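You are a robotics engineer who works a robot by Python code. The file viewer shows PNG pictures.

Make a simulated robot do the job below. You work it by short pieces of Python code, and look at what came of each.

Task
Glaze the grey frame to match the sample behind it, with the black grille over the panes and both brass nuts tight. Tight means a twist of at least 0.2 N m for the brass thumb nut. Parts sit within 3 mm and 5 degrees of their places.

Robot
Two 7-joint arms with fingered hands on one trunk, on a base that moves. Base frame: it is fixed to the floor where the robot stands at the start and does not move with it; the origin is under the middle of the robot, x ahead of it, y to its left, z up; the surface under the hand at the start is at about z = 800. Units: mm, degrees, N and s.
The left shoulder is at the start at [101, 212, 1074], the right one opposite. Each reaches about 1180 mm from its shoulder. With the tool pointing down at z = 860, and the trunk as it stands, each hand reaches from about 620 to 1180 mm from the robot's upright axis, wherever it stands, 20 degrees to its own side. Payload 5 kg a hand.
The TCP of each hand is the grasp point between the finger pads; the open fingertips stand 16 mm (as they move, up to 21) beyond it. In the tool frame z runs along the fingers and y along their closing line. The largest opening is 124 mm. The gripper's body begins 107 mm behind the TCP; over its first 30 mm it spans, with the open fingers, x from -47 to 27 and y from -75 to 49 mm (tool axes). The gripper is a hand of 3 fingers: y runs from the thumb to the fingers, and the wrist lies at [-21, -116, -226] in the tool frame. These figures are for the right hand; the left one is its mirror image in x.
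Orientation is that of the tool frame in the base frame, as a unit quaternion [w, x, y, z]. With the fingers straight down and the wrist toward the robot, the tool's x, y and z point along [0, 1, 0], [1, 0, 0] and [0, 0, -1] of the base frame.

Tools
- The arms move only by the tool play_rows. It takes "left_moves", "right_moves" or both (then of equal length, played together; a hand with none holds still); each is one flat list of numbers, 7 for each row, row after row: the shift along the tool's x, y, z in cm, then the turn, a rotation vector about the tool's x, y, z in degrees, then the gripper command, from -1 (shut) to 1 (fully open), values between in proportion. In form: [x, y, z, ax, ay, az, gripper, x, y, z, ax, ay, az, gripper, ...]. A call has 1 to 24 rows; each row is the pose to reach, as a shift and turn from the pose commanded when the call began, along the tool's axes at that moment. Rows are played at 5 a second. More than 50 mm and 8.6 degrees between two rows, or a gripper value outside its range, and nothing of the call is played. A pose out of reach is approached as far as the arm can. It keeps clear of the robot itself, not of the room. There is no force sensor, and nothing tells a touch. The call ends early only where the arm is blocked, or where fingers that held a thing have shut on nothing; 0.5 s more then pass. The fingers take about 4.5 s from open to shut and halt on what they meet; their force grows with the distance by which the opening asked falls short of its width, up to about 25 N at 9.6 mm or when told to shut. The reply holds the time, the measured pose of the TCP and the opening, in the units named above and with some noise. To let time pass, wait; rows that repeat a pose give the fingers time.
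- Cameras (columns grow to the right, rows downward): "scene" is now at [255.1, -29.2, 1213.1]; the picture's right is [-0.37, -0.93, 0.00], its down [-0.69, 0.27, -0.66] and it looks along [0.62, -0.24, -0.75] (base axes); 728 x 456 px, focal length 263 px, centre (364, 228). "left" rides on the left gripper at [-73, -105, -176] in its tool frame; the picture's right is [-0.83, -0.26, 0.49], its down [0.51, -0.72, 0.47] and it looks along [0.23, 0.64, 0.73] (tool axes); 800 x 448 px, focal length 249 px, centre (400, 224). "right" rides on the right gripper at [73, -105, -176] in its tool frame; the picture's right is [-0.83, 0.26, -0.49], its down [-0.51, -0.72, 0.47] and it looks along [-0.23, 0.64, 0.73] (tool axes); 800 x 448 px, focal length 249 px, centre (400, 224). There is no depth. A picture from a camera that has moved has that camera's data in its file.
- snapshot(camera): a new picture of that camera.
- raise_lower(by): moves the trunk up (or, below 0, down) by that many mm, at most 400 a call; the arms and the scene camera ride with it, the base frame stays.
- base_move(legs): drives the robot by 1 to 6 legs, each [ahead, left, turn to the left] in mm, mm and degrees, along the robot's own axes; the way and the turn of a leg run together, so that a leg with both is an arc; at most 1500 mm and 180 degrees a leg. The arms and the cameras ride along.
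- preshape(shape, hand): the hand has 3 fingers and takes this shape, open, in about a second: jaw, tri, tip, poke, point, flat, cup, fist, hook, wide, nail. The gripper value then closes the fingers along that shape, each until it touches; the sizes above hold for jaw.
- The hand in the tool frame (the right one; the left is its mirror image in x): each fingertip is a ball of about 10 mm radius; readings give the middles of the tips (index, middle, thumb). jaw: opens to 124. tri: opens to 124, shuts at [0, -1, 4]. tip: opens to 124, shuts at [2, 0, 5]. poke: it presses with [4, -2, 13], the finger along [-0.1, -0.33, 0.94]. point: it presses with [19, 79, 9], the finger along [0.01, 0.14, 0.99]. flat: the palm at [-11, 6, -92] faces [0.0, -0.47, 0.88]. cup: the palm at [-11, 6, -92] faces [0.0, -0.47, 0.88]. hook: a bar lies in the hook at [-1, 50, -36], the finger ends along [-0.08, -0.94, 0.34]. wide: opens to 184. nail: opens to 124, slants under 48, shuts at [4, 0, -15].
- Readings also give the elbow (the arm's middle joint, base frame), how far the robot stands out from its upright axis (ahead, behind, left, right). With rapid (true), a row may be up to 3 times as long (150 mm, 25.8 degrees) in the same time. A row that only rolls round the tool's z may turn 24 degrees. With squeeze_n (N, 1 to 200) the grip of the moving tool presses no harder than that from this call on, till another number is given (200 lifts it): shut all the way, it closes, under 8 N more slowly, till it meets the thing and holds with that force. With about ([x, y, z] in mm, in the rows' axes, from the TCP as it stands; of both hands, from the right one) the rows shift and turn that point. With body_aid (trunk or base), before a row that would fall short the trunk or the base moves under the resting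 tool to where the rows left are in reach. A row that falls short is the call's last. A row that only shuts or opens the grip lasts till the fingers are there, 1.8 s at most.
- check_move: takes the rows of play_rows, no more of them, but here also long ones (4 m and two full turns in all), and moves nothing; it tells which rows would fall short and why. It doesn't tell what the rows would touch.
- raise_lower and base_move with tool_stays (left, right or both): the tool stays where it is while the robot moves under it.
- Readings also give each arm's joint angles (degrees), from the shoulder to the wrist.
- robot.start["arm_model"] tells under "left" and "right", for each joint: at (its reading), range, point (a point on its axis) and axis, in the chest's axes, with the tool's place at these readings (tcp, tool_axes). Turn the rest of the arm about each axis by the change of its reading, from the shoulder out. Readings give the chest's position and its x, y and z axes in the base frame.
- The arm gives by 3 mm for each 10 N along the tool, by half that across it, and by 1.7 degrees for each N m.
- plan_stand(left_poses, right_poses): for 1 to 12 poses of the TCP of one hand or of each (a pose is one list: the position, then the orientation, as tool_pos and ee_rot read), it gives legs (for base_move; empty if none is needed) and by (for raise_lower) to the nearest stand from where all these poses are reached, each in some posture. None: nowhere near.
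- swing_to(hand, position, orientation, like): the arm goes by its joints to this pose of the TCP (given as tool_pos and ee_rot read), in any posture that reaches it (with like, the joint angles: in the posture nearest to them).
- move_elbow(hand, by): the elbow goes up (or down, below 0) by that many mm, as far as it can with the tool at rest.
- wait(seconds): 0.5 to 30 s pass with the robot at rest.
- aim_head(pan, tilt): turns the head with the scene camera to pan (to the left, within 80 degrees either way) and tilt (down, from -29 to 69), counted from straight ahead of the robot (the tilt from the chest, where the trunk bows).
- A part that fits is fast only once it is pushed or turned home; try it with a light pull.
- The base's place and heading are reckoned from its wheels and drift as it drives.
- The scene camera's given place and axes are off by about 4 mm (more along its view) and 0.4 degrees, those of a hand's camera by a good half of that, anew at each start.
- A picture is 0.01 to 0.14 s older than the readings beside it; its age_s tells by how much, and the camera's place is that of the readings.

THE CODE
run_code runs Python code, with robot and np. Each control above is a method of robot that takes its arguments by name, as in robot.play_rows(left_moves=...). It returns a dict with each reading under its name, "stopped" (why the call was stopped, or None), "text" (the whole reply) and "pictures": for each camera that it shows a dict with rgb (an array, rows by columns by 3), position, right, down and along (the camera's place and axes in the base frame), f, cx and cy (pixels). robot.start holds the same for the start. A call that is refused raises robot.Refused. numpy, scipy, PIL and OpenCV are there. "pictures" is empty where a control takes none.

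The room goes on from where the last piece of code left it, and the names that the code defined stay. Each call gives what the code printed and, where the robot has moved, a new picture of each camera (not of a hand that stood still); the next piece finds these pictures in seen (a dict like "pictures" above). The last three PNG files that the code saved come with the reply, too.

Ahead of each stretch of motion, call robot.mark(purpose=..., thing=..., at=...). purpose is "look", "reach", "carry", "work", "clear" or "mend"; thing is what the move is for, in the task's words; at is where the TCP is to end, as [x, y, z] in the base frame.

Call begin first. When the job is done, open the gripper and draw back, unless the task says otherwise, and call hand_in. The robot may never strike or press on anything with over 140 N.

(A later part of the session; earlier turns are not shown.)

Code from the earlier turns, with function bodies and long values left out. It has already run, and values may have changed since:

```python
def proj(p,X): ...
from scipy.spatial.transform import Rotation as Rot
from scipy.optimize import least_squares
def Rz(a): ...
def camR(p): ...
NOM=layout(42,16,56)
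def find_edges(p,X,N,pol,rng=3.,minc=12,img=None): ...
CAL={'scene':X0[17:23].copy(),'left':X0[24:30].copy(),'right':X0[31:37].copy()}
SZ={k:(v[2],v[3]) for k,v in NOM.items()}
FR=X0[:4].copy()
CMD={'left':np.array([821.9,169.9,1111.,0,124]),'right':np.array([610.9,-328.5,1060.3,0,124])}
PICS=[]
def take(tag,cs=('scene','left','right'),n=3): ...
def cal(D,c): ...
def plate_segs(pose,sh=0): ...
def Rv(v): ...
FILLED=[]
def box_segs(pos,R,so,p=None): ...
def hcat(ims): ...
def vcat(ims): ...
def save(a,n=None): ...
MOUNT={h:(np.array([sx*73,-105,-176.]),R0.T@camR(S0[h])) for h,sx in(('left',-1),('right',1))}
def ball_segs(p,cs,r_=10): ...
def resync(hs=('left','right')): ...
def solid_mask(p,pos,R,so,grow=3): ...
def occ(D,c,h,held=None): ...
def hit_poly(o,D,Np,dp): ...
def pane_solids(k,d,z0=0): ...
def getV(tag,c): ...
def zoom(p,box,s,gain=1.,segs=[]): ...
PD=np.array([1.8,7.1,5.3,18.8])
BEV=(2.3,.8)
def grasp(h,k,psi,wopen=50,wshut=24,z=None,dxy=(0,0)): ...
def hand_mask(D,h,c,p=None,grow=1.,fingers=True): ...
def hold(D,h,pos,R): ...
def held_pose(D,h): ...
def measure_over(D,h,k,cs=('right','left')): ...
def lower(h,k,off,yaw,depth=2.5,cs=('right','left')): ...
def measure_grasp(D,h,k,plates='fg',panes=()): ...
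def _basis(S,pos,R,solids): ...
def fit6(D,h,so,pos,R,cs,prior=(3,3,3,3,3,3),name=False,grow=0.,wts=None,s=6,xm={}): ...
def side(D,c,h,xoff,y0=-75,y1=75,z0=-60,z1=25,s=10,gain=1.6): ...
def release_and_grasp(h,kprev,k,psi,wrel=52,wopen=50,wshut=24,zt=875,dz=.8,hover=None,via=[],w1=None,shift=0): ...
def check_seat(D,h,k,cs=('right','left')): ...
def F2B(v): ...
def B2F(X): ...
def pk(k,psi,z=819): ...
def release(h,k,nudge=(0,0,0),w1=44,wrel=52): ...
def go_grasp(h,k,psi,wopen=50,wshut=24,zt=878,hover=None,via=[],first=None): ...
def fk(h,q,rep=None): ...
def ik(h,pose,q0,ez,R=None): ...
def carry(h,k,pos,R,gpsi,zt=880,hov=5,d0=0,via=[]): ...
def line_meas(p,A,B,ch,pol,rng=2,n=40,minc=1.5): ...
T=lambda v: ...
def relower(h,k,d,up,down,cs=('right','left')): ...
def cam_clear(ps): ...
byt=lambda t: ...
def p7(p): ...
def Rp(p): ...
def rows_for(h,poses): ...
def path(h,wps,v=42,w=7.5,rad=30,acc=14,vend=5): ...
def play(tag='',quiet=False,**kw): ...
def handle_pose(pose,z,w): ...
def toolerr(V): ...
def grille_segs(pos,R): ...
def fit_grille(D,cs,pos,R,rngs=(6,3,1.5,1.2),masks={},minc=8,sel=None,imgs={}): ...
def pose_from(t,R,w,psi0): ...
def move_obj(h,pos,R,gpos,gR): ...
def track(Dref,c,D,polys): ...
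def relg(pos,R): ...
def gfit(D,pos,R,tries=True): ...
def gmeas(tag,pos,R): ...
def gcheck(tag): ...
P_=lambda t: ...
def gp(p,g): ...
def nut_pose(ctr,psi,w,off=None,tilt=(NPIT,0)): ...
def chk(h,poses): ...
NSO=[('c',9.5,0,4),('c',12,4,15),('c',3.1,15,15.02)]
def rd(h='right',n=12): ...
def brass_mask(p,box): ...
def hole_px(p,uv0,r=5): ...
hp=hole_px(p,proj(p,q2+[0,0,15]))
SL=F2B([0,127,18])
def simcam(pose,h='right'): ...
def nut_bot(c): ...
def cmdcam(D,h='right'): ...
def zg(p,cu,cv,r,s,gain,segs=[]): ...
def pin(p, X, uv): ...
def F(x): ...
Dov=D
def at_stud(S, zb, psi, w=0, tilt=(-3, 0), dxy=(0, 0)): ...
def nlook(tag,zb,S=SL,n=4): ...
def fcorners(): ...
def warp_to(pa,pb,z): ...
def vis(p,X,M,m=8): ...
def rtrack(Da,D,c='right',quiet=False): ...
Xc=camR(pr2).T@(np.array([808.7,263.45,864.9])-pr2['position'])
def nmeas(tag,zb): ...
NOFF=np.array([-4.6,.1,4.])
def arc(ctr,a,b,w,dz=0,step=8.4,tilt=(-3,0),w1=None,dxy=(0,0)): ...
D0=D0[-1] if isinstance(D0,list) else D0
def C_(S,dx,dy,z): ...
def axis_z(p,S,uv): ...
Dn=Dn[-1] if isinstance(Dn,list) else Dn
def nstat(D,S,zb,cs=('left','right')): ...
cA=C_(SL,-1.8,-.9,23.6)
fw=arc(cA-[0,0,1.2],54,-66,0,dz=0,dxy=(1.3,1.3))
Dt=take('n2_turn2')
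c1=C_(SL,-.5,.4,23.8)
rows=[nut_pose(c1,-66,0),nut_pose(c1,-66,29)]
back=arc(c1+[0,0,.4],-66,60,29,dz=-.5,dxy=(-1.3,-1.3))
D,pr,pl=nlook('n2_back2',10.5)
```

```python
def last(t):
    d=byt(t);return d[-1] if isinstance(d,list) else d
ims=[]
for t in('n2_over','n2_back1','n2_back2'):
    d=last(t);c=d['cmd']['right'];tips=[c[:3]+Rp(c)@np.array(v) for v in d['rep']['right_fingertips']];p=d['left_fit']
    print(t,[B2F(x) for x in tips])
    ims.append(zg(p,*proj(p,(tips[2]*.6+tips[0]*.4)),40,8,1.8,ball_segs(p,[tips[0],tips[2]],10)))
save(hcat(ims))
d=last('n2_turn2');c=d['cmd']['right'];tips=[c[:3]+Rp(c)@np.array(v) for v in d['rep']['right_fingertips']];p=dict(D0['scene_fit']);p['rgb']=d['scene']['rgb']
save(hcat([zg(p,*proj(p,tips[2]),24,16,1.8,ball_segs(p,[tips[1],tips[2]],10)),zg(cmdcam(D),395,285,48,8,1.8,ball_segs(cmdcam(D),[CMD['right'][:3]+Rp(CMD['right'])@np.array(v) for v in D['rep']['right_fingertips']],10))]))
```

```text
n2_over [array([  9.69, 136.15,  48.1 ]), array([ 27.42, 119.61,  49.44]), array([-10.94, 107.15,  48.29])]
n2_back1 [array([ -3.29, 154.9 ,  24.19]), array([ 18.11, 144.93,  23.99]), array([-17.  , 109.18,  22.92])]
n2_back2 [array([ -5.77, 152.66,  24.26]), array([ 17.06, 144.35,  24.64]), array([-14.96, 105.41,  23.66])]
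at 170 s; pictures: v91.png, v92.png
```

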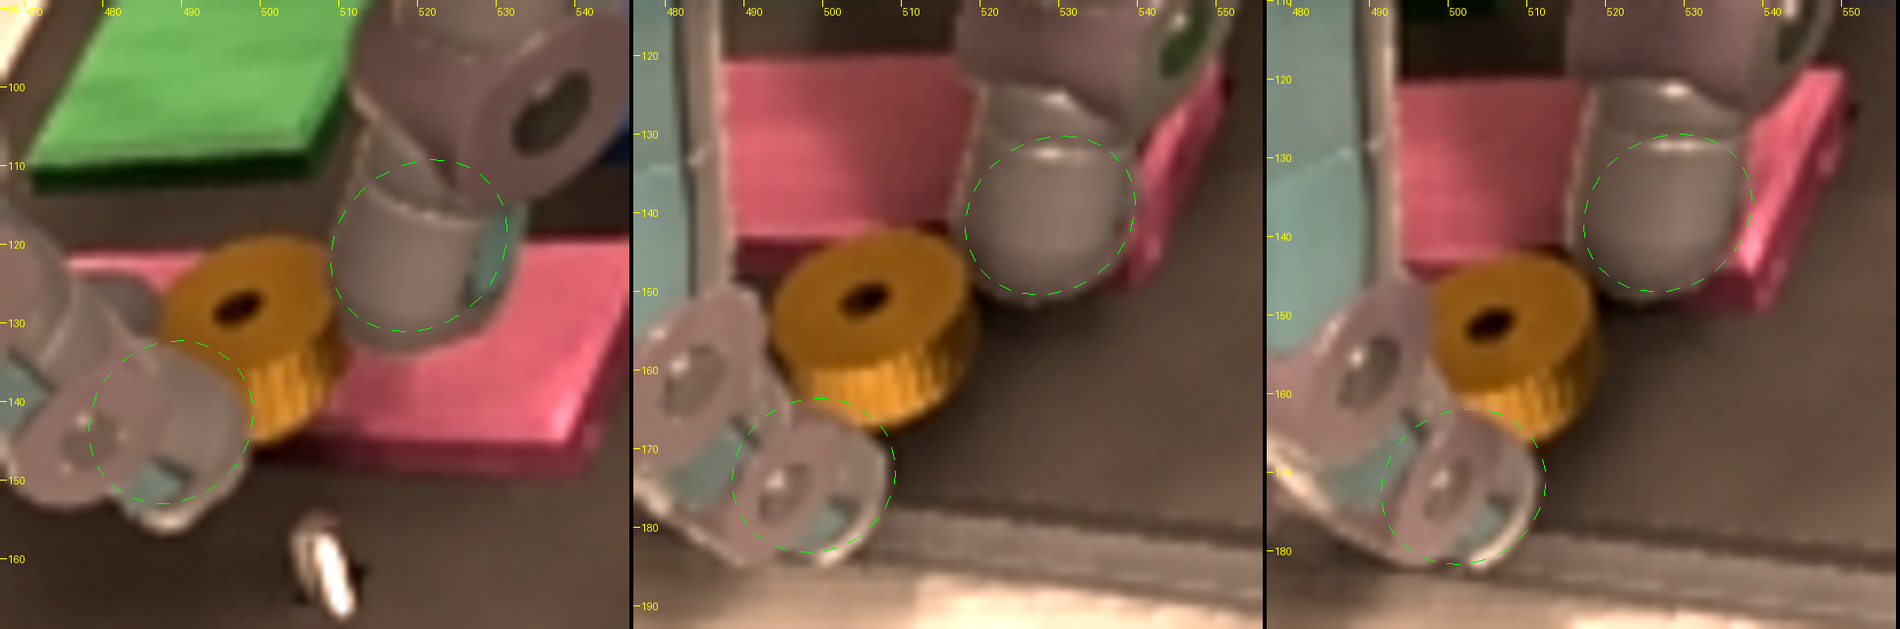

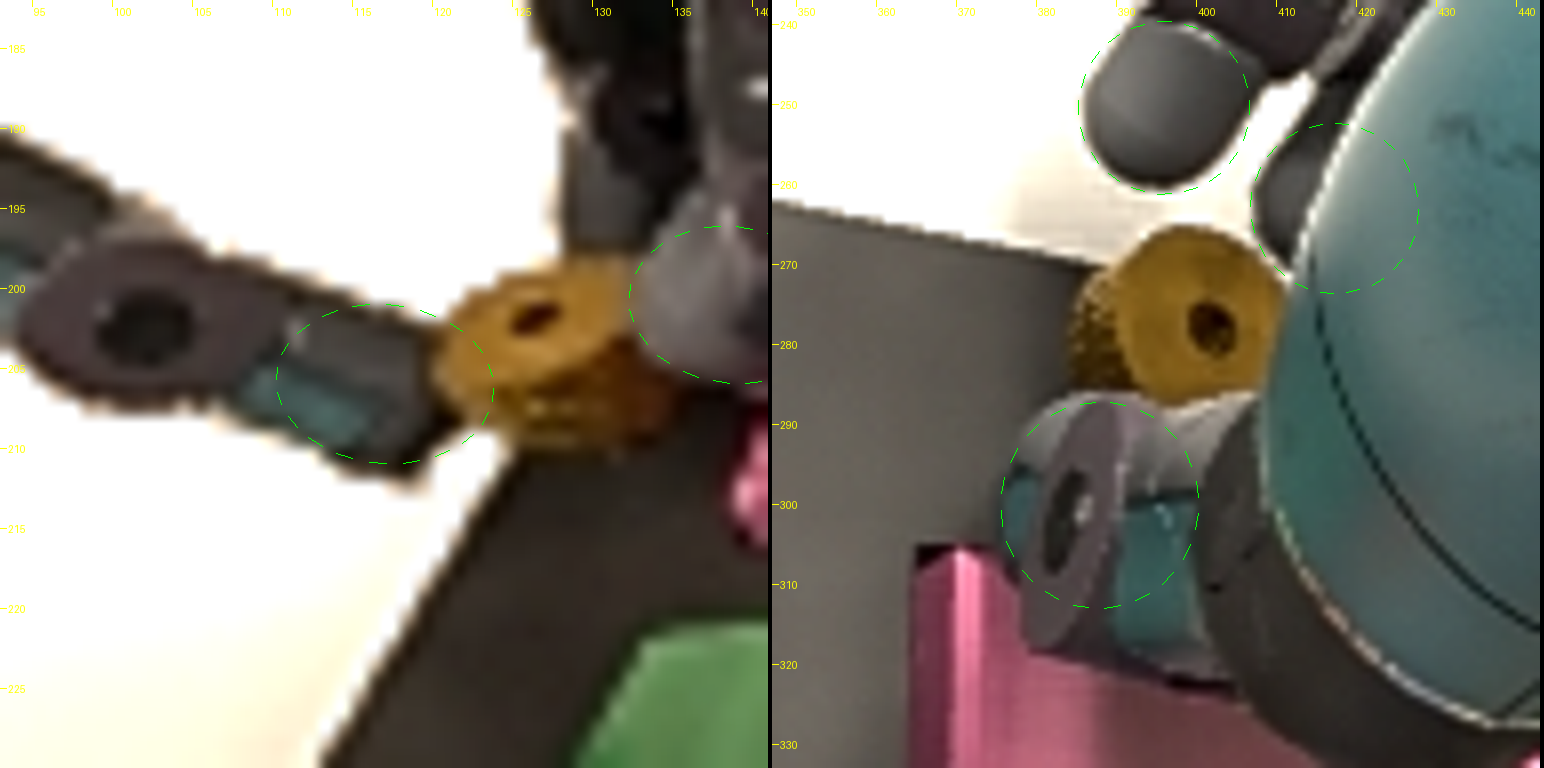

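```python
TH=np.array([.6,-24.,3.4])
def thumb_at(S,dxy,R,az,z,psi,w=29):
    return nut_pose(C_(S,dxy[0]+R*np.cos(np.radians(az)),dxy[1]+R*np.sin(np.radians(az)),z),psi,w,TH)
def orbit(S,dxy,az0,z0,n,psi,R=16,per=9,dz=-1.):
    return [thumb_at(S,dxy,R,az0-360*i/per,z0+dz*i/per,psi) for i in range(1,n+1)]
dxy=(-1.9,.2)
app=[thumb_at(SL,(-1.8,-.7),24.7,224,29,56),thumb_at(SL,dxy,24,216,36,48),thumb_at(SL,dxy,20,210,39,40),thumb_at(SL,dxy,16.5,206,38,33),thumb_at(SL,dxy,15.2,205,35.3,30),thumb_at(SL,dxy,15,200,33.5,30)]
orb=orbit(SL,dxy,200,33.5,18,30)
print(CMD['right'],app[0],chk('right',app+orb))
robot.mark(purpose='work',thing='brass nut',at=[float(v) for v in orb[-1][:3]])
play('n2_spin1',right=app+orb)
D,pr,pl=nlook('n2_spin1',8.5)
pr=rtrack(Dov,D);nstat(D,SL,9)
```

```text
[796.17 276.07 843.86  60.    29.    -3.     0.  ] [796.34 276.46 849.82  56.    29.    -3.     0.  ] every row is in reach
63 n2_spin1 right t 175.7 cmd [806.08 281.04 852.32  30.    29.    -3.     0.  ] err [ 0.82 -0.14 -0.02] [-0.2   0.26 -0.16] w 31.6 [[8.2, 24.1, 4.7], [-16.1, 23.8, 4.3], [0.9, -28.8, 3.4]] [130.1, 5.7, -93.4, 84.0, -119.2, 62.5, -123.0]
track left 66 [-0.01  0.23] [ 0.03  0.09 -0.22  0.03  0.    0.01] 0.05
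rtrack 11 [ 1.45 -0.62  0.48  0.02 -0.03  0.03] 0.07
left nut bottom 9.81 [-0.31  0.09] [505.94 151.86]
right nut bottom 11.16 [-0.21 -0.32] [393.1  288.19]
grip centre actual [ 9.04  2.17 32.19] cmd [ 6.53  2.27 32.16]
at 176 s; pictures: scene, right, v93.png
```

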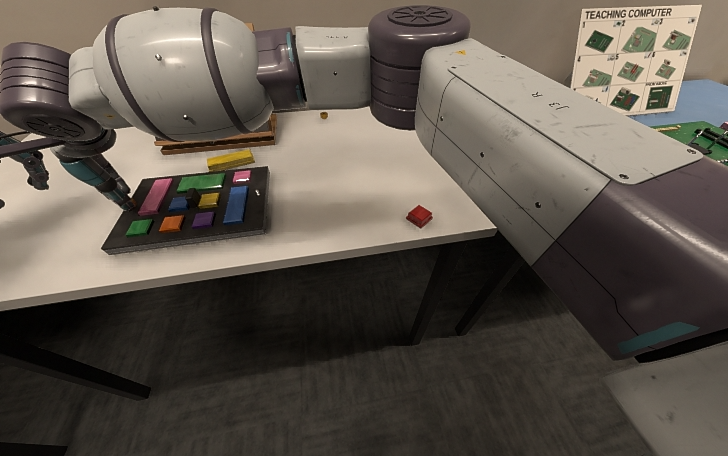

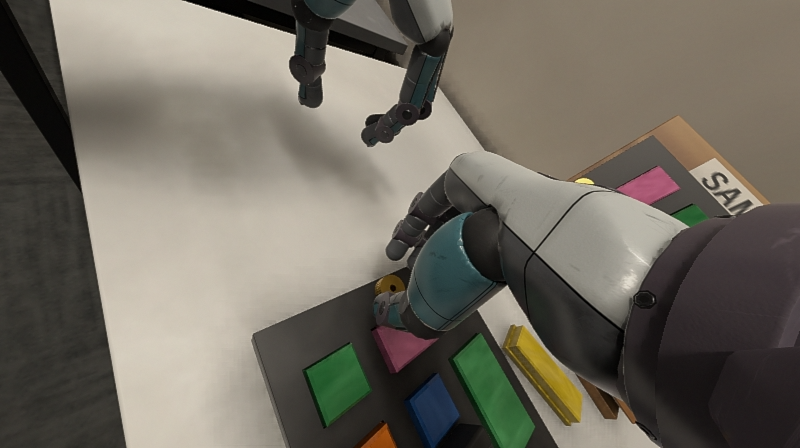

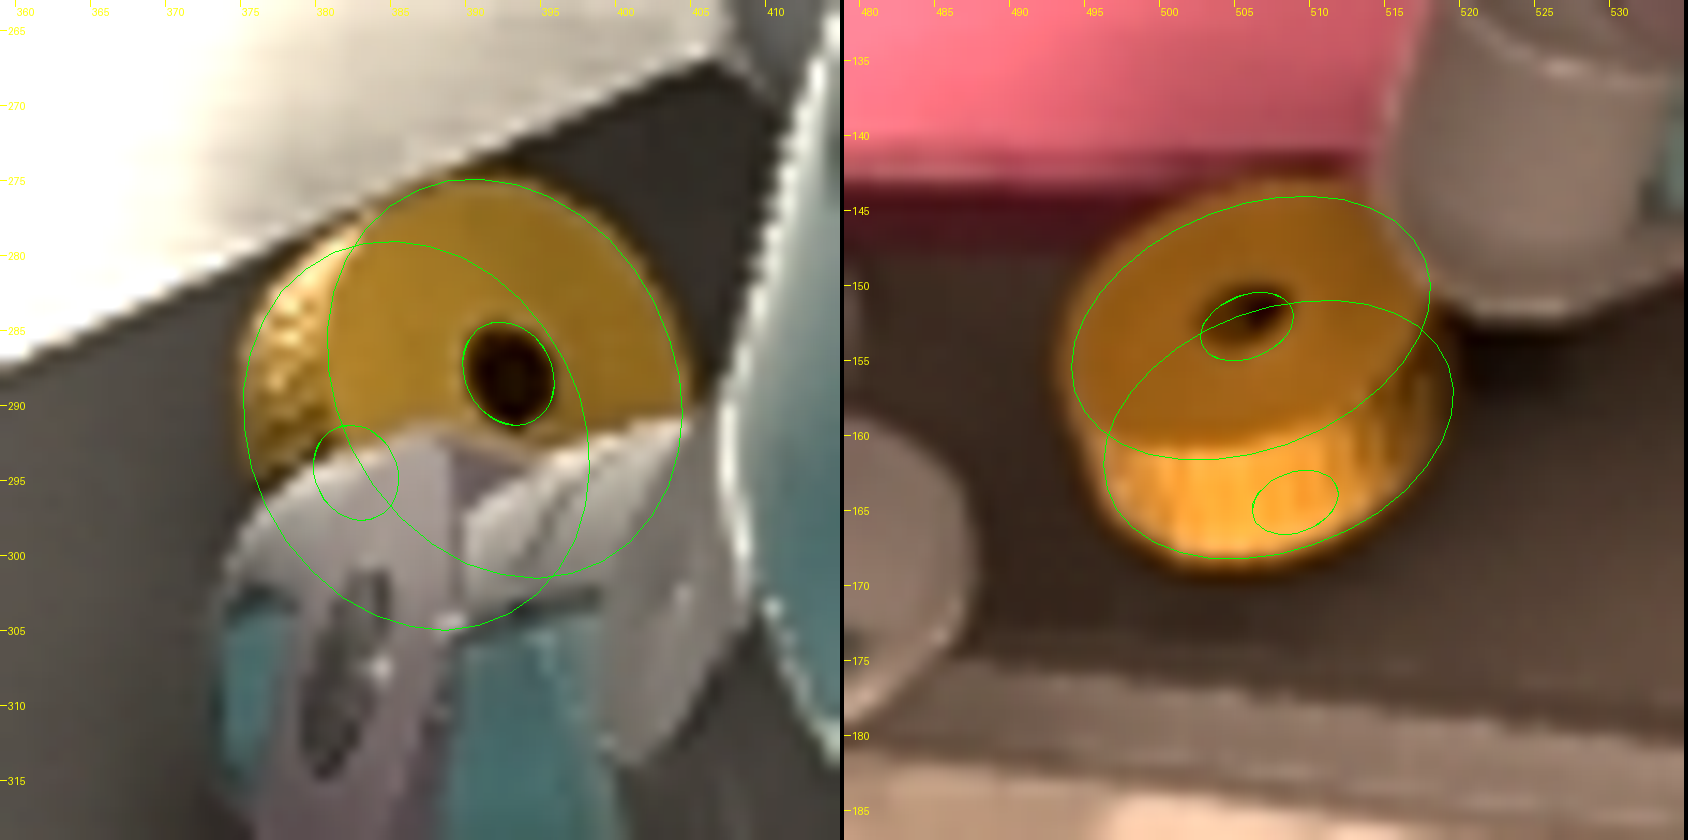

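```python
orb=orbit(SL,(-2.2,.2),200,31.0,24,30,R=15.5,per=8,dz=-.9)
play('n2_spin2',right=orb)
D,pr,pl=nlook('n2_spin2',8)
pr=rtrack(Dov,D);nstat(D,SL,8)
```

```text
64 n2_spin2 right t 181.0 cmd [806.24 281.21 849.12  30.    29.    -3.     0.  ] err [-0.24 -3.21  0.78] [-0.26  0.16 -0.16] w 29.6 [[8.2, 24.1, 4.7], [-16.1, 23.8, 4.3], [-1.2, -27.1, 4.1]] [129.8, 5.9, -93.8, 84.1, -119.3, 62.1, -122.9]
track left 66 [-0.17  0.34] [-0.18 -0.16  0.07  0.05  0.04  0.04] 0.068
rtrack 11 [ 3.35  0.87 -0.47  0.04 -0.05 -0.01] 0.11
left nut bottom 8.0 [-0.02  0.  ] [506.04 153.28]
right nut bottom 10.04 [-0.1  -0.16] [392.07 285.6 ]
grip centre actual [ 9.19 -0.02 29.87] cmd [ 6.7   2.44 28.96]
at 181 s; pictures: scene, v94.png
```

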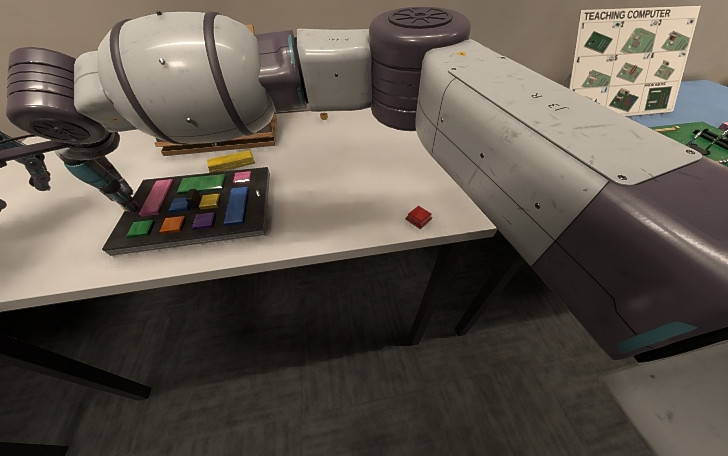

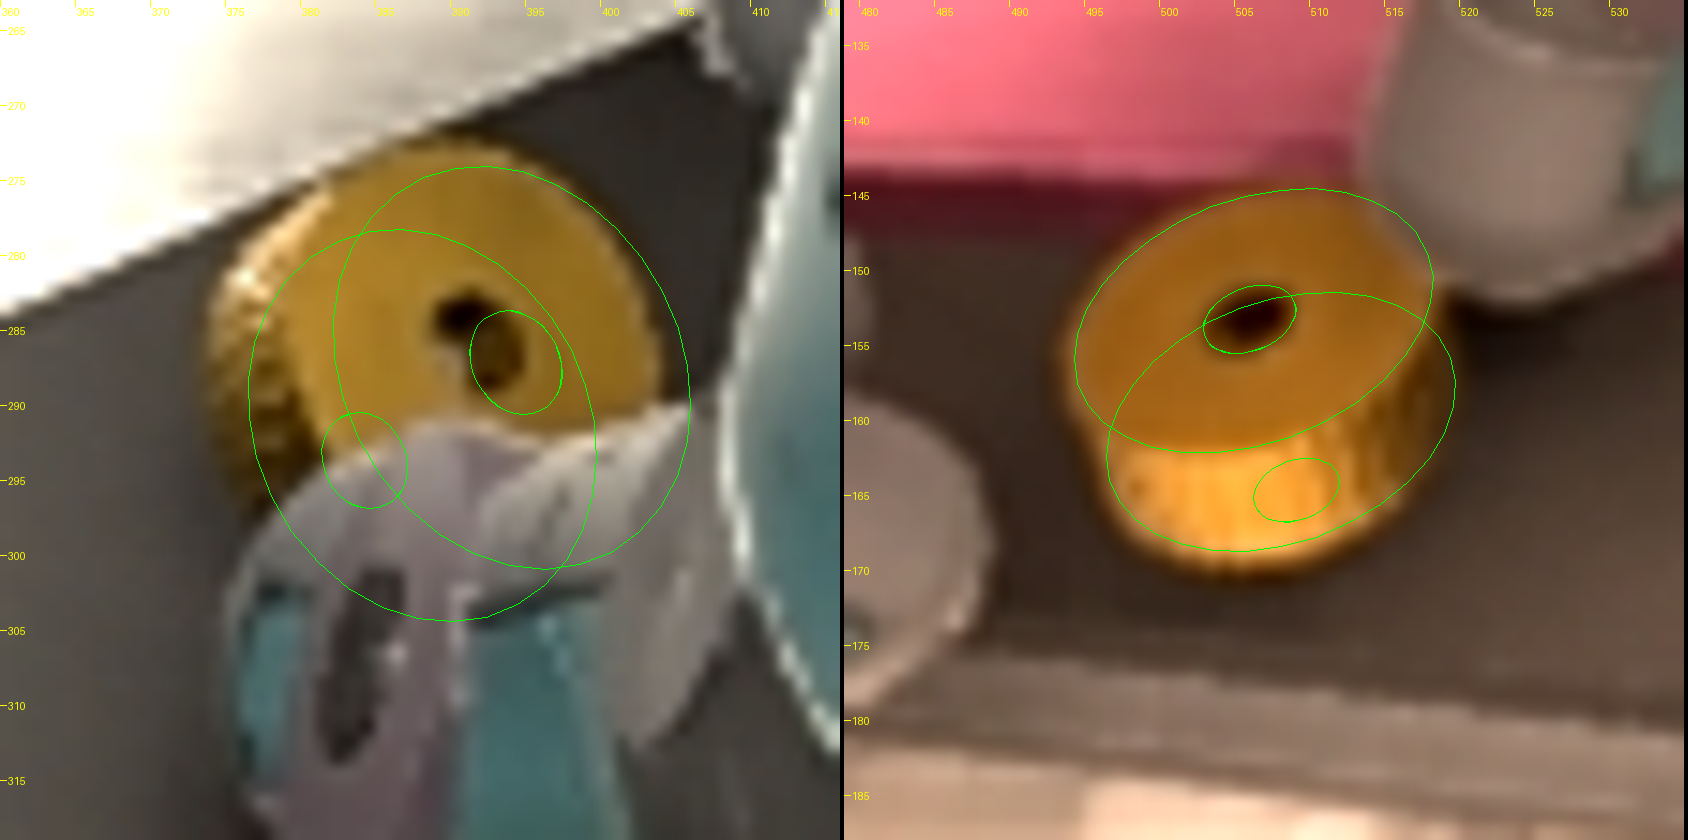

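```python
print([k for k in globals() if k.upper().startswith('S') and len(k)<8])
print([(i,d['tag']) for i,d in enumerate(PICS)])
save(hcat([zg(D['left_fit'],308,97,18,20,2.0),zg(D['left_fit'],507,157,18,20,2.0)]))
d=last('n2_turn2')
save(hcat([zg(d['right'],446,24,18,20,2.2),zg(D0['scene'],253,89,12,30,1.0)]))
```

```text
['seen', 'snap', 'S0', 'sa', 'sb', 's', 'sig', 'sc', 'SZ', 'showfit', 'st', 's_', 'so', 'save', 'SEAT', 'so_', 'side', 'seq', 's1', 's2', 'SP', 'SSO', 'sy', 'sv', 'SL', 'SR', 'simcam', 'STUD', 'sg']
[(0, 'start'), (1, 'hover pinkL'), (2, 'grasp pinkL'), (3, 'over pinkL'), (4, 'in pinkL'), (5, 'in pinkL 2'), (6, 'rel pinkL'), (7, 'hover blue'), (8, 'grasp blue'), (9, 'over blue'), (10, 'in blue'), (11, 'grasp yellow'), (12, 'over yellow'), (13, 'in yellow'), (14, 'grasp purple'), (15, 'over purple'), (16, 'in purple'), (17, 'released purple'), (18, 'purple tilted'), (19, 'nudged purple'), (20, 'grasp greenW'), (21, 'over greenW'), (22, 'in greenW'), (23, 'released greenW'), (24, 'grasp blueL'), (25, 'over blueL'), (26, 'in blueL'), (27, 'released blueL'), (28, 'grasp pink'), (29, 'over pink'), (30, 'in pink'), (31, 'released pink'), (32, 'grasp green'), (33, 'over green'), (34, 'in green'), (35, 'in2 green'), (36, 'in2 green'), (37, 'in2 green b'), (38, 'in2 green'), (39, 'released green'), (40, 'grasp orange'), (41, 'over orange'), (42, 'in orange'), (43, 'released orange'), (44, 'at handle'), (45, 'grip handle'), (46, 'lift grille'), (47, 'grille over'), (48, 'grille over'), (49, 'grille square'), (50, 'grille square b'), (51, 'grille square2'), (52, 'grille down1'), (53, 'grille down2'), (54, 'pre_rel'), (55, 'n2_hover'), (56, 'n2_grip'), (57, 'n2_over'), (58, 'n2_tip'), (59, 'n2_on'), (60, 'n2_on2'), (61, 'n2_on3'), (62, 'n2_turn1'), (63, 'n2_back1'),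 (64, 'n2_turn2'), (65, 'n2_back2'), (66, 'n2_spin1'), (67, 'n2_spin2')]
at 181 s; pictures: v95.png, v96.png
```

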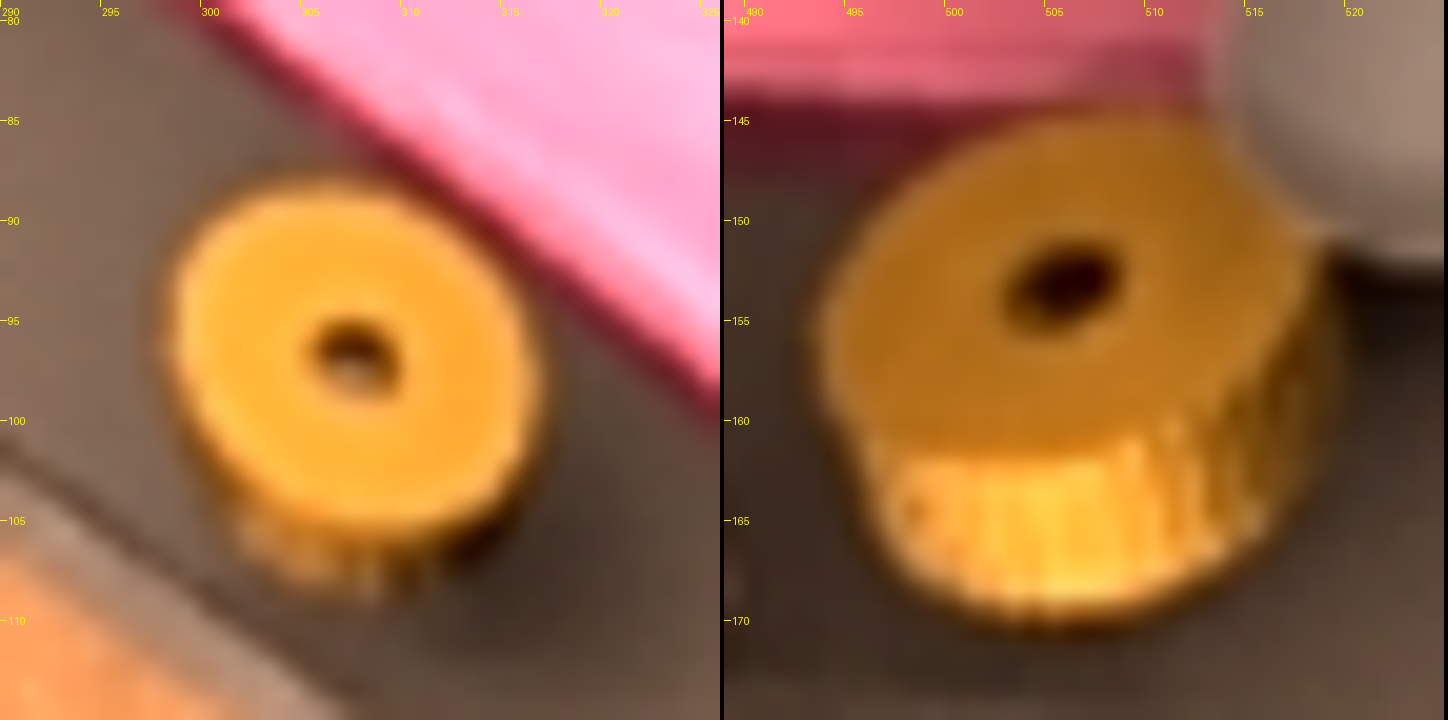

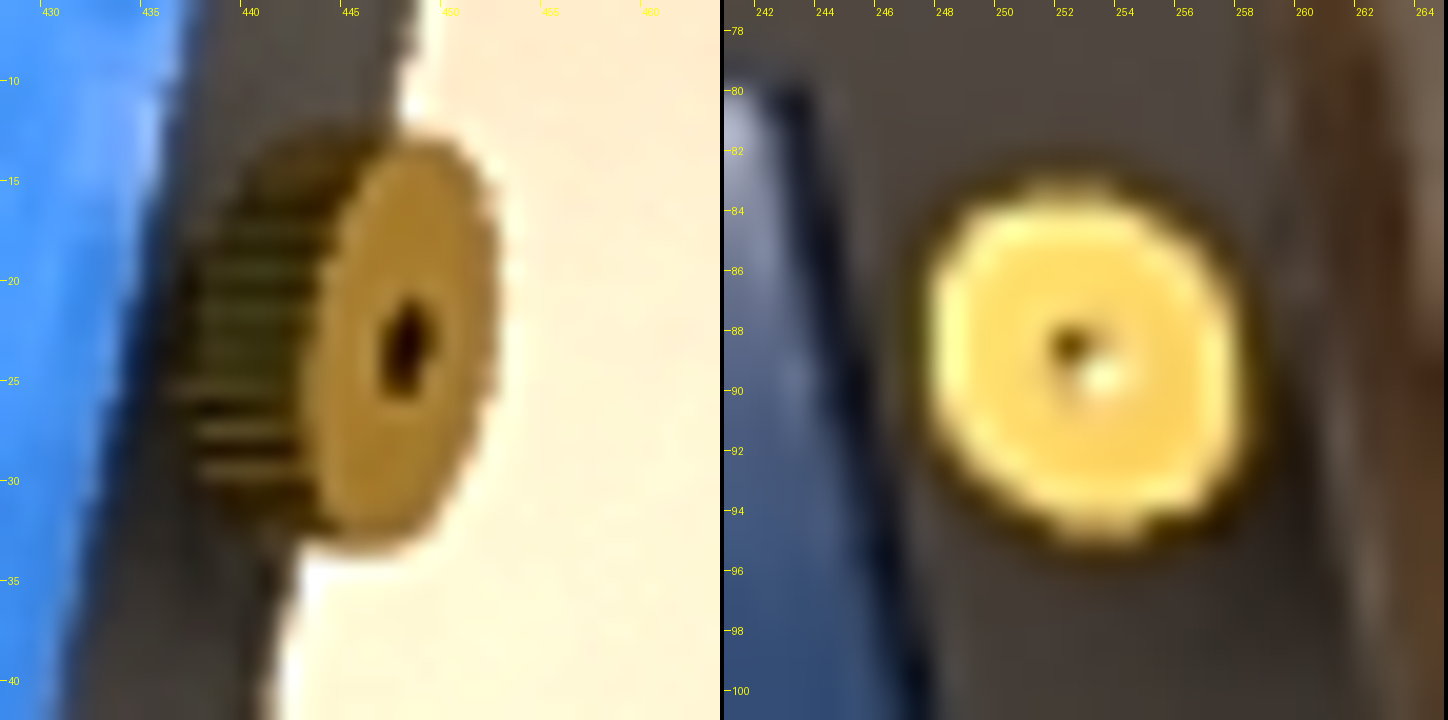

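```python
RS0=Rz(FR[3])@np.array([[.489,0,.872],[0,1,0],[-.872,0,.489]]).T;RS0=Rot.from_matrix(RS0).as_matrix();PS0=F2B([291.5,0,115.3])
def samp_segs(P,R,hp_=9.6,hn=15):
    sg=[(P+R@a,P+R@b) for a,b in plate_segs([0,0,0,0],4)[:4]]
    for k in FILLED:
        lx,ly=(np.array(SZ[k])-PD[1])/2;q=[P+R@[NOM[k][0]+a*lx,NOM[k][1]+b*ly,hp_] for a,b in((1,1),(1,-1),(-1,-1),(-1,1),(1,1))];sg+=list(zip(q[:-1],q[1:]))
    for s_ in(1,-1): sg+=box_segs(P+R@[0,127*s_,0],R,[('c',12,0,hn)],pl)
    return sg
cand=[]
for i,d in enumerate(PICS):
    for c in('left','right'):
        if c not in d: continue
        p=cal(d,c)
        for s_ in(1,-1):
            X=PS0+RS0@[0,127*s_,15];v=p['position']-X;uv=proj(p,X)
            if -v@p['along']>0 and 15<uv[0]<785 and 15<uv[1]<433 and not hand_mask(d,c,c)[int(uv[1]),int(uv[0])]:
                cand.append((i,d['tag'],c,s_,int(np.linalg.norm(v)),int(np.degrees(np.arccos(v@RS0[:,2]/np.linalg.norm(v)))),uv.round(0)))
seen_=set()
for c_ in cand:
    k=(c_[2],c_[3],c_[4]//10,c_[5]//3)
    if k not in seen_: seen_.add(k);print(c_)
d=last('n2_turn2');p=cmdcam(d)
save(zoom(p,(230,0,480,130),7,1.8,samp_segs(PS0,RS0)))
save(zoom(D['left_fit'],(220,0,450,175),7,1.6,samp_segs(PS0,RS0)))
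```

```text
(0, 'start', 'left', -1, 480, 18, array([514., 153.]))
(0, 'start', 'right', -1, 644, 30, array([300.,  47.]))
(7, 'hover blue', 'left', 1, 440, 26, array([309.,  99.]))
(7, 'hover blue', 'right', -1, 377, 19, array([525., 113.]))
(8, 'grasp blue', 'right', -1, 373, 22, array([546.,  97.]))
(9, 'over blue', 'right', -1, 463, 34, array([571., 135.]))
(10, 'in blue', 'right', -1, 458, 35, array([580., 131.]))
(12, 'over yellow', 'right', -1, 433, 29, array([549., 116.]))
(14, 'grasp purple', 'right', -1, 288, 22, array([519.,  92.]))
(15, 'over purple', 'right', -1, 489, 27, array([545.,  98.]))
(17, 'released purple', 'right', -1, 494, 25, array([532., 109.]))
(19, 'nudged purple', 'right', -1, 534, 30, array([559., 100.]))
(25, 'over blueL', 'right', -1, 437, 24, array([513.,  76.]))
(27, 'released blueL', 'right', -1, 439, 22, array([502.,  87.]))
(29, 'over pink', 'right', -1, 346, 25, array([518., 104.]))
(31, 'released pink', 'right', -1, 348, 22, array([501., 117.]))
(33, 'over green', 'right', 1, 457, 19, array([480.,  38.]))
(33, 'over green', 'right', -1, 540, 37, array([594., 144.]))
(34, 'in green', 'right', -1, 539, 37, array([595., 141.]))
(39, 'released green', 'right', 1, 461, 17, array([467.,  51.]))
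(39, 'released green', 'right', -1, 542, 35, array([580., 152.]))
(41, 'over orange', 'right', -1, 512, 32, array([566., 118.]))
(42, 'in orange', 'right', -1, 511, 33, array([571., 115.]))
(62, 'n2_turn1', 'right', -1, 488, 54, array([445.,  26.]))
at 181 s; pictures: v97.png, v98.png
```

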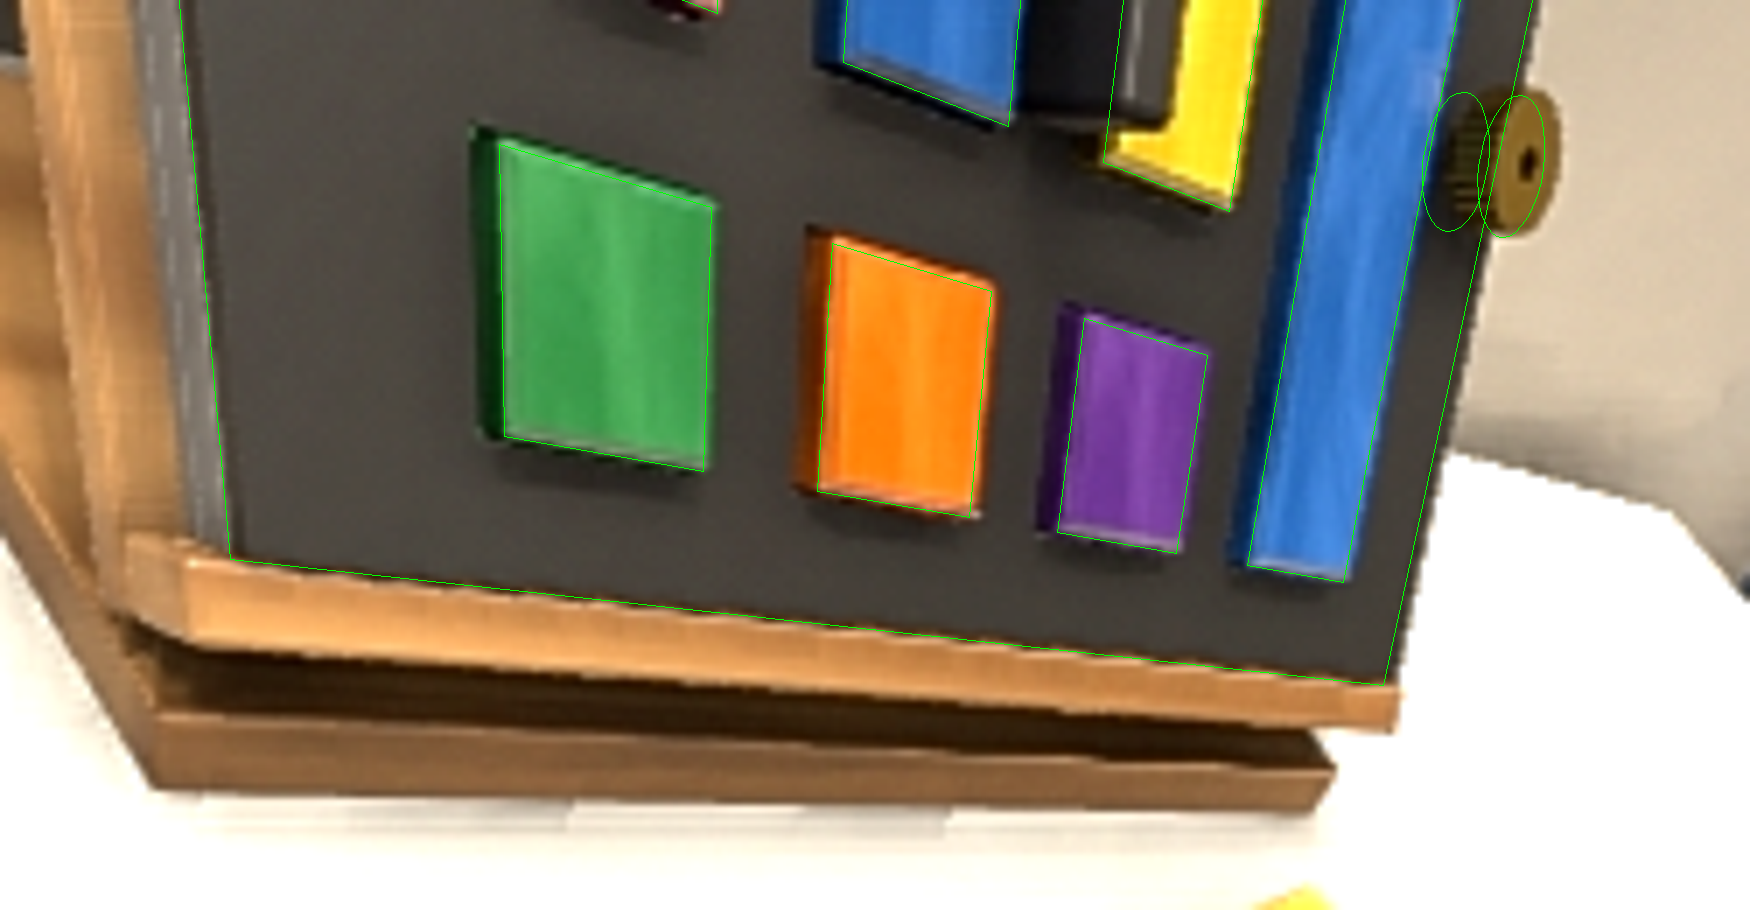

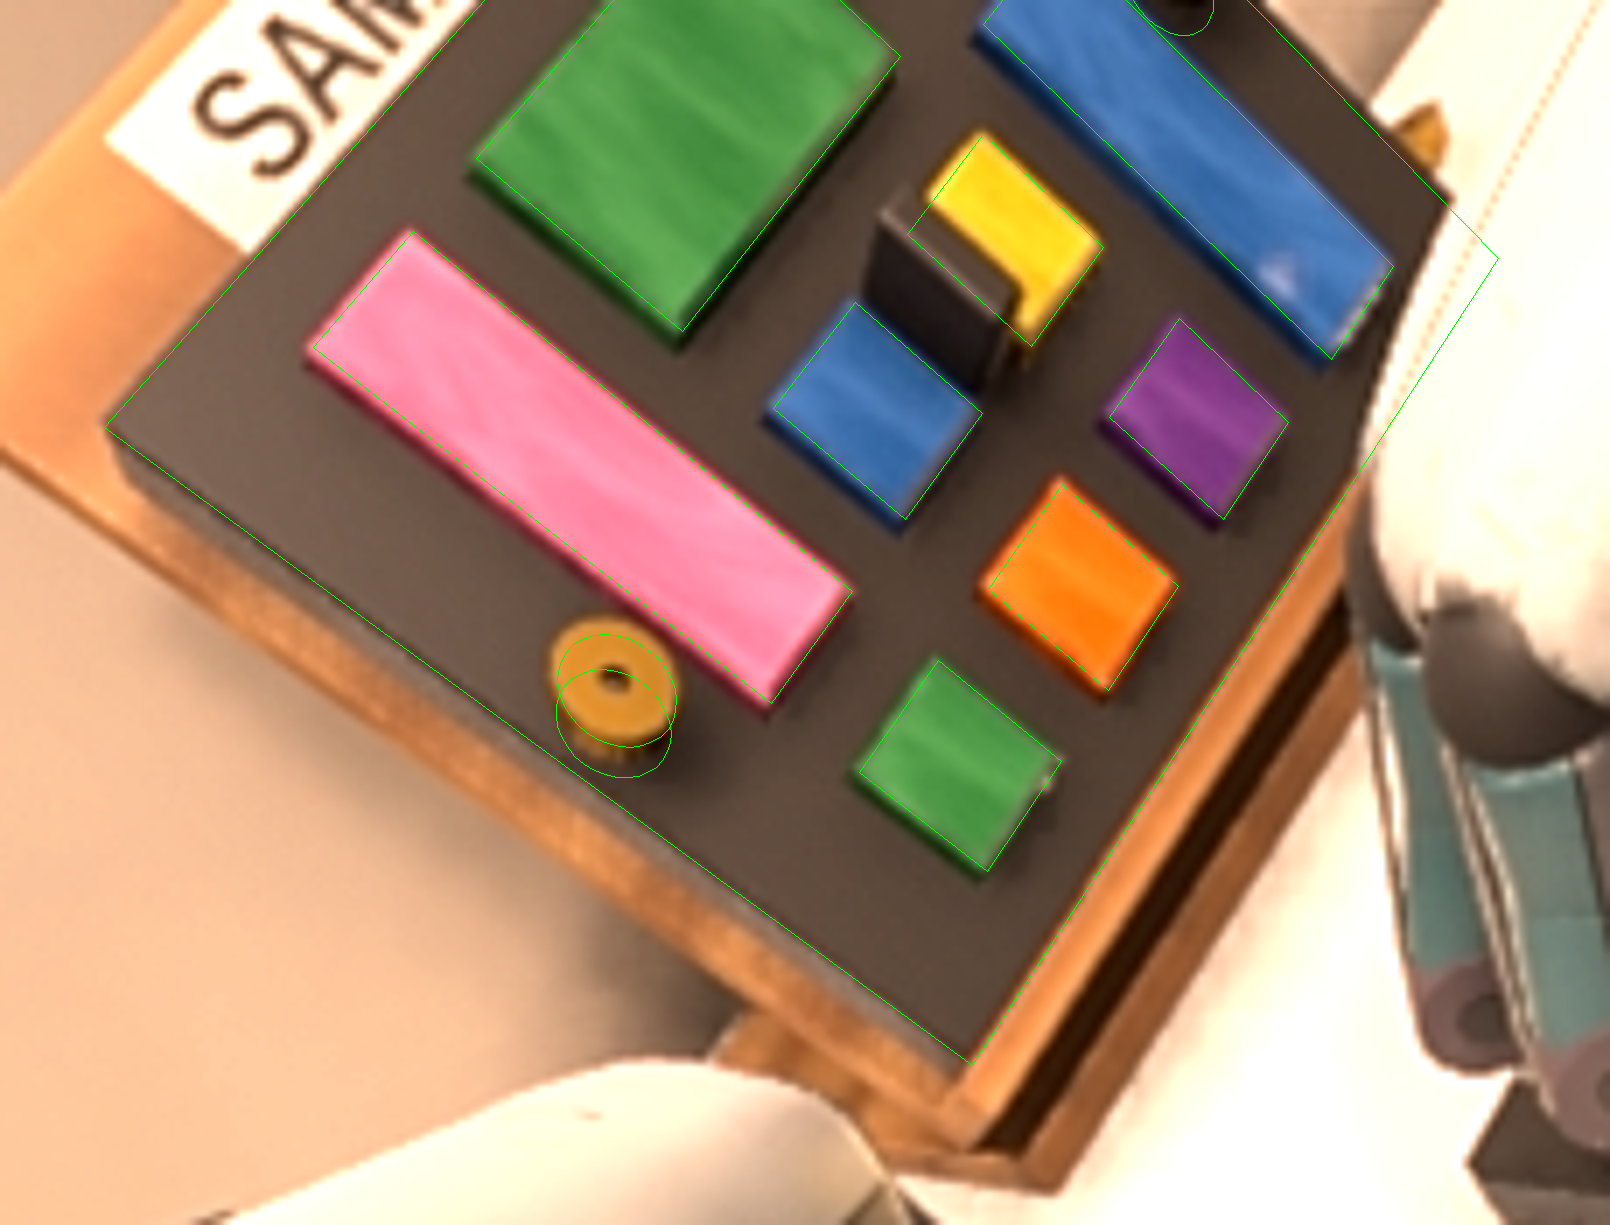

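```python
def samp_fit(p,M):
    x=np.zeros(6);L=[];N=[]
    for k in FILLED:
        lx,ly=(np.array(SZ[k])-PD[1])/2
        for n_ in((1,0),(-1,0),(0,1),(0,-1)):
            for t in np.linspace(-.7,.7,8):
                L.append([NOM[k][0]+(n_[0] or t)*lx,NOM[k][1]+(n_[1] or t)*ly,9.6-BEV[1]]);N.append([*n_,0])
    L=np.array(L);N=np.array(N,float)
    for rng in(3,1.5,1.2):
        R=Rv(x[3:])@RS0;X=L@R.T+PS0+x[:3];Nn=N@R.T;v=p['position']-X;far=(v*Nn).sum(1)/np.linalg.norm(v,axis=1)<-.03
        e,n,ok,cn=find_edges(p,X,Nn,-1,rng,8,None);H,W=M.shape
        ok&=far&~M[np.clip(e[:,1],0,H-1).astype(int),np.clip(e[:,0],0,W-1).astype(int)]
        so=least_squares(lambda y:np.r_[((proj(p,L[ok]@(Rv(y[3:])@RS0).T+PS0+y[:3])-e[ok])*n[ok]).sum(1),y/[3,3,3,.5,.5,.5]*.25],x,loss='cauchy',f_scale=.3);x=so.x
    return PS0+x[:3],Rv(x[3:])@RS0,ok.sum(),np.median(np.abs(so.fun)),x
ims=[]
for i,c,s_ in((62,'right',-1),(64,'right',-1),(55,'left',1),(9,'right',-1),(14,'right',-1),(33,'right',-1),(29,'right',-1)):
    d=PICS[i];p=cal(d,c);P,R,n,e,x=samp_fit(p,hand_mask(d,c,c,grow=3))
    uv=hole_px(p,proj(p,P+R@[0,127*s_,19]),r=4)
    so=least_squares(lambda z:proj(p,P+R@[0,127*s_,z[0]])-uv,[15.]);print(d['tag'],n,round(e,2),x,'nut top over grille',so.x,so.fun)
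    ims.append(zg(p,*uv,15,15,1.3,box_segs(P+R@[0,127*s_,4],R,NSO[1:],p)))
save(vcat([hcat(ims[:4]),hcat(ims[3:])]))
```

```text
n2_turn1 66 0.1 [-3.06  3.49  3.27  0.58  2.65  0.14] nut top over grille [18.07] [-0.   -0.52]
n2_turn2 53 0.08 [-1.71  0.44  1.61  0.01  1.69 -0.37] nut top over grille [16.52] [-0.    0.12]
n2_hover 62 0.12 [-1.2  -1.61  1.17 -0.13  0.23 -0.24] nut top over grille [16.42] [0.29 0.03]
over blue 86 0.09 [-3.13  1.82  3.87  0.2   1.47 -0.22] nut top over grille [16.62] [-0.01  0.14]
grasp purple 52 0.18 [-2.28 -0.28  1.49  1.24  0.48  1.69] nut top over grille [26.62] [0.43 0.15]
over green 87 0.08 [0.95 1.37 1.81 0.11 0.89 0.38] nut top over grille [19.5] [ 0.08 -0.71]
over pink 81 0.15 [ 0.39  1.37  1.75 -0.02 -0.13  0.05] nut top over grille [20.36] [-0.02 -0.39]
at 181 s; pictures: v99.png
```

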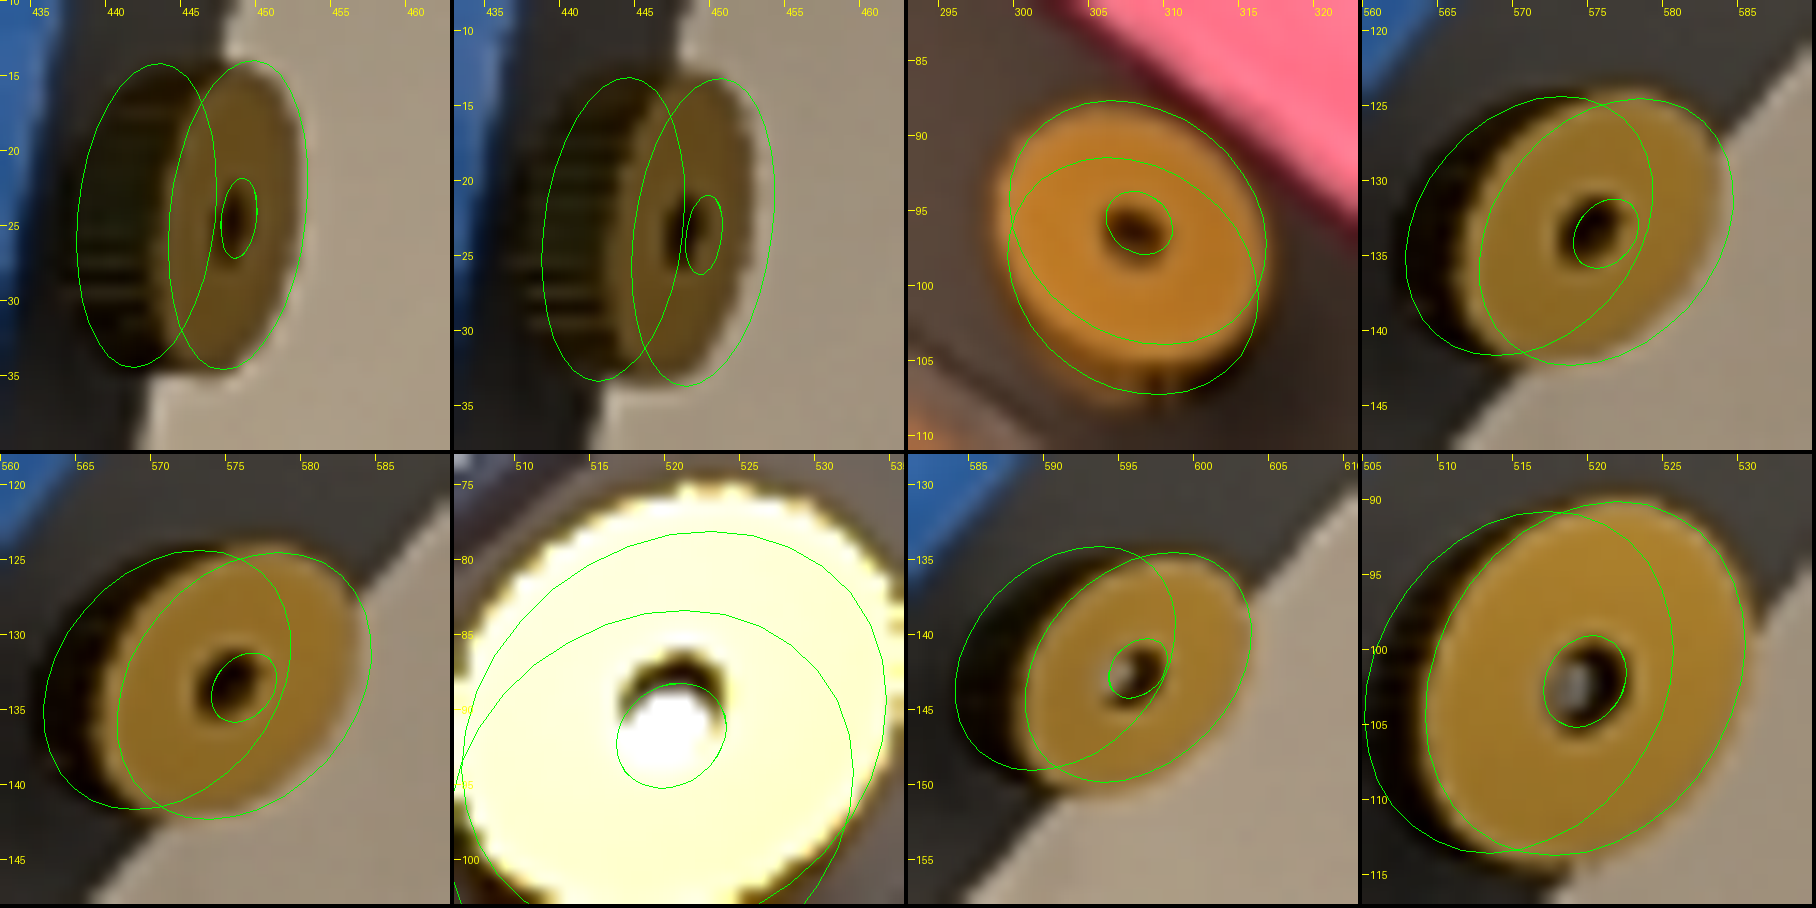

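```python
cT=C_(SL,-2.2,0,20.3)
rows=[nut_pose(C_(SL,1.5,-.6,28.5),34,29),nut_pose(cT+[0,0,6.5],40,29),nut_pose(cT+[0,0,2],42,29),nut_pose(cT,42,29),nut_pose(cT,42,0)]
robot.mark(purpose='work',thing='brass nut',at=[float(v) for v in nut_pose(cT,-16,0)[:3]])
play('n2_tgrip',right=rows,squeeze_n=20)
def tool_est(D,h='right'):
    q=D[h+'_fit'];R=camR(q)@Rv(CAL[h][3:]).T;t=q['position']-R@CAL[h][:3];R=R@MOUNT[h][1].T;t=t-R@MOUNT[h][0];c=D['cmd'][h]
    return np.r_[t-c[:3],np.degrees(Rot.from_matrix(R@Rp(c).T).as_rotvec())]
D,pr,pl=nlook('n2_tgrip',8)
pr=rtrack(Dov,D);nstat(D,SL,8);print(tool_est(D))
for t in('n2_tip','n2_on','n2_on2','n2_on3','n2_spin1','n2_spin2'): print(t,tool_est(last(t)))
```

```text
65 n2_tgrip right t 183.6 cmd [796.6  278.14 840.46  42.     0.    -3.     0.  ] err [-0.6  -0.04  0.64] [-0.22  0.05 -0.06] w 15.3 [[7.6, 12.6, 4.9], [-15.3, 18.2, 4.2], [1.2, -18.5, 3.0]] [128.4, 8.1, -93.3, 85.0, -114.8, 55.7, -136.2]
track left 66 [0.03 0.34] [ 0.13  0.08 -0.31  0.04 -0.01  0.02] 0.079
rtrack 11 [ 0.83 -0.41  0.07 -0.09  0.04  0.03] 0.2
left nut bottom 7.81 [ 0.09 -0.02] [505.82 153.31]
right nut bottom 9.4 [-0.17 -0.25] [404.26 276.57]
grip centre actual [-0.43 -0.1  20.19] cmd [-2.2  0.  20.3]
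[ 0.7  -0.37  0.52 -0.26 -0.08 -0.08]
n2_tip [ 0.88 -0.26  0.61  0.02  0.19  0.06]
n2_on [ 1.67 -0.78  0.68  0.02  0.18  0.  ]
n2_on2 [ 1.34 -0.66  0.92  0.01  0.18  0.07]
n2_on3 [ 1.66 -0.73  2.7   0.04  0.18  0.03]
n2_spin1 [ 1.41 -0.16  0.67 -0.23  0.19  0.03]
n2_spin2 [ 1.39 -2.52  1.56 -0.29  0.23  0.01]
at 184 s; pictures: scene, right, v100.png
```

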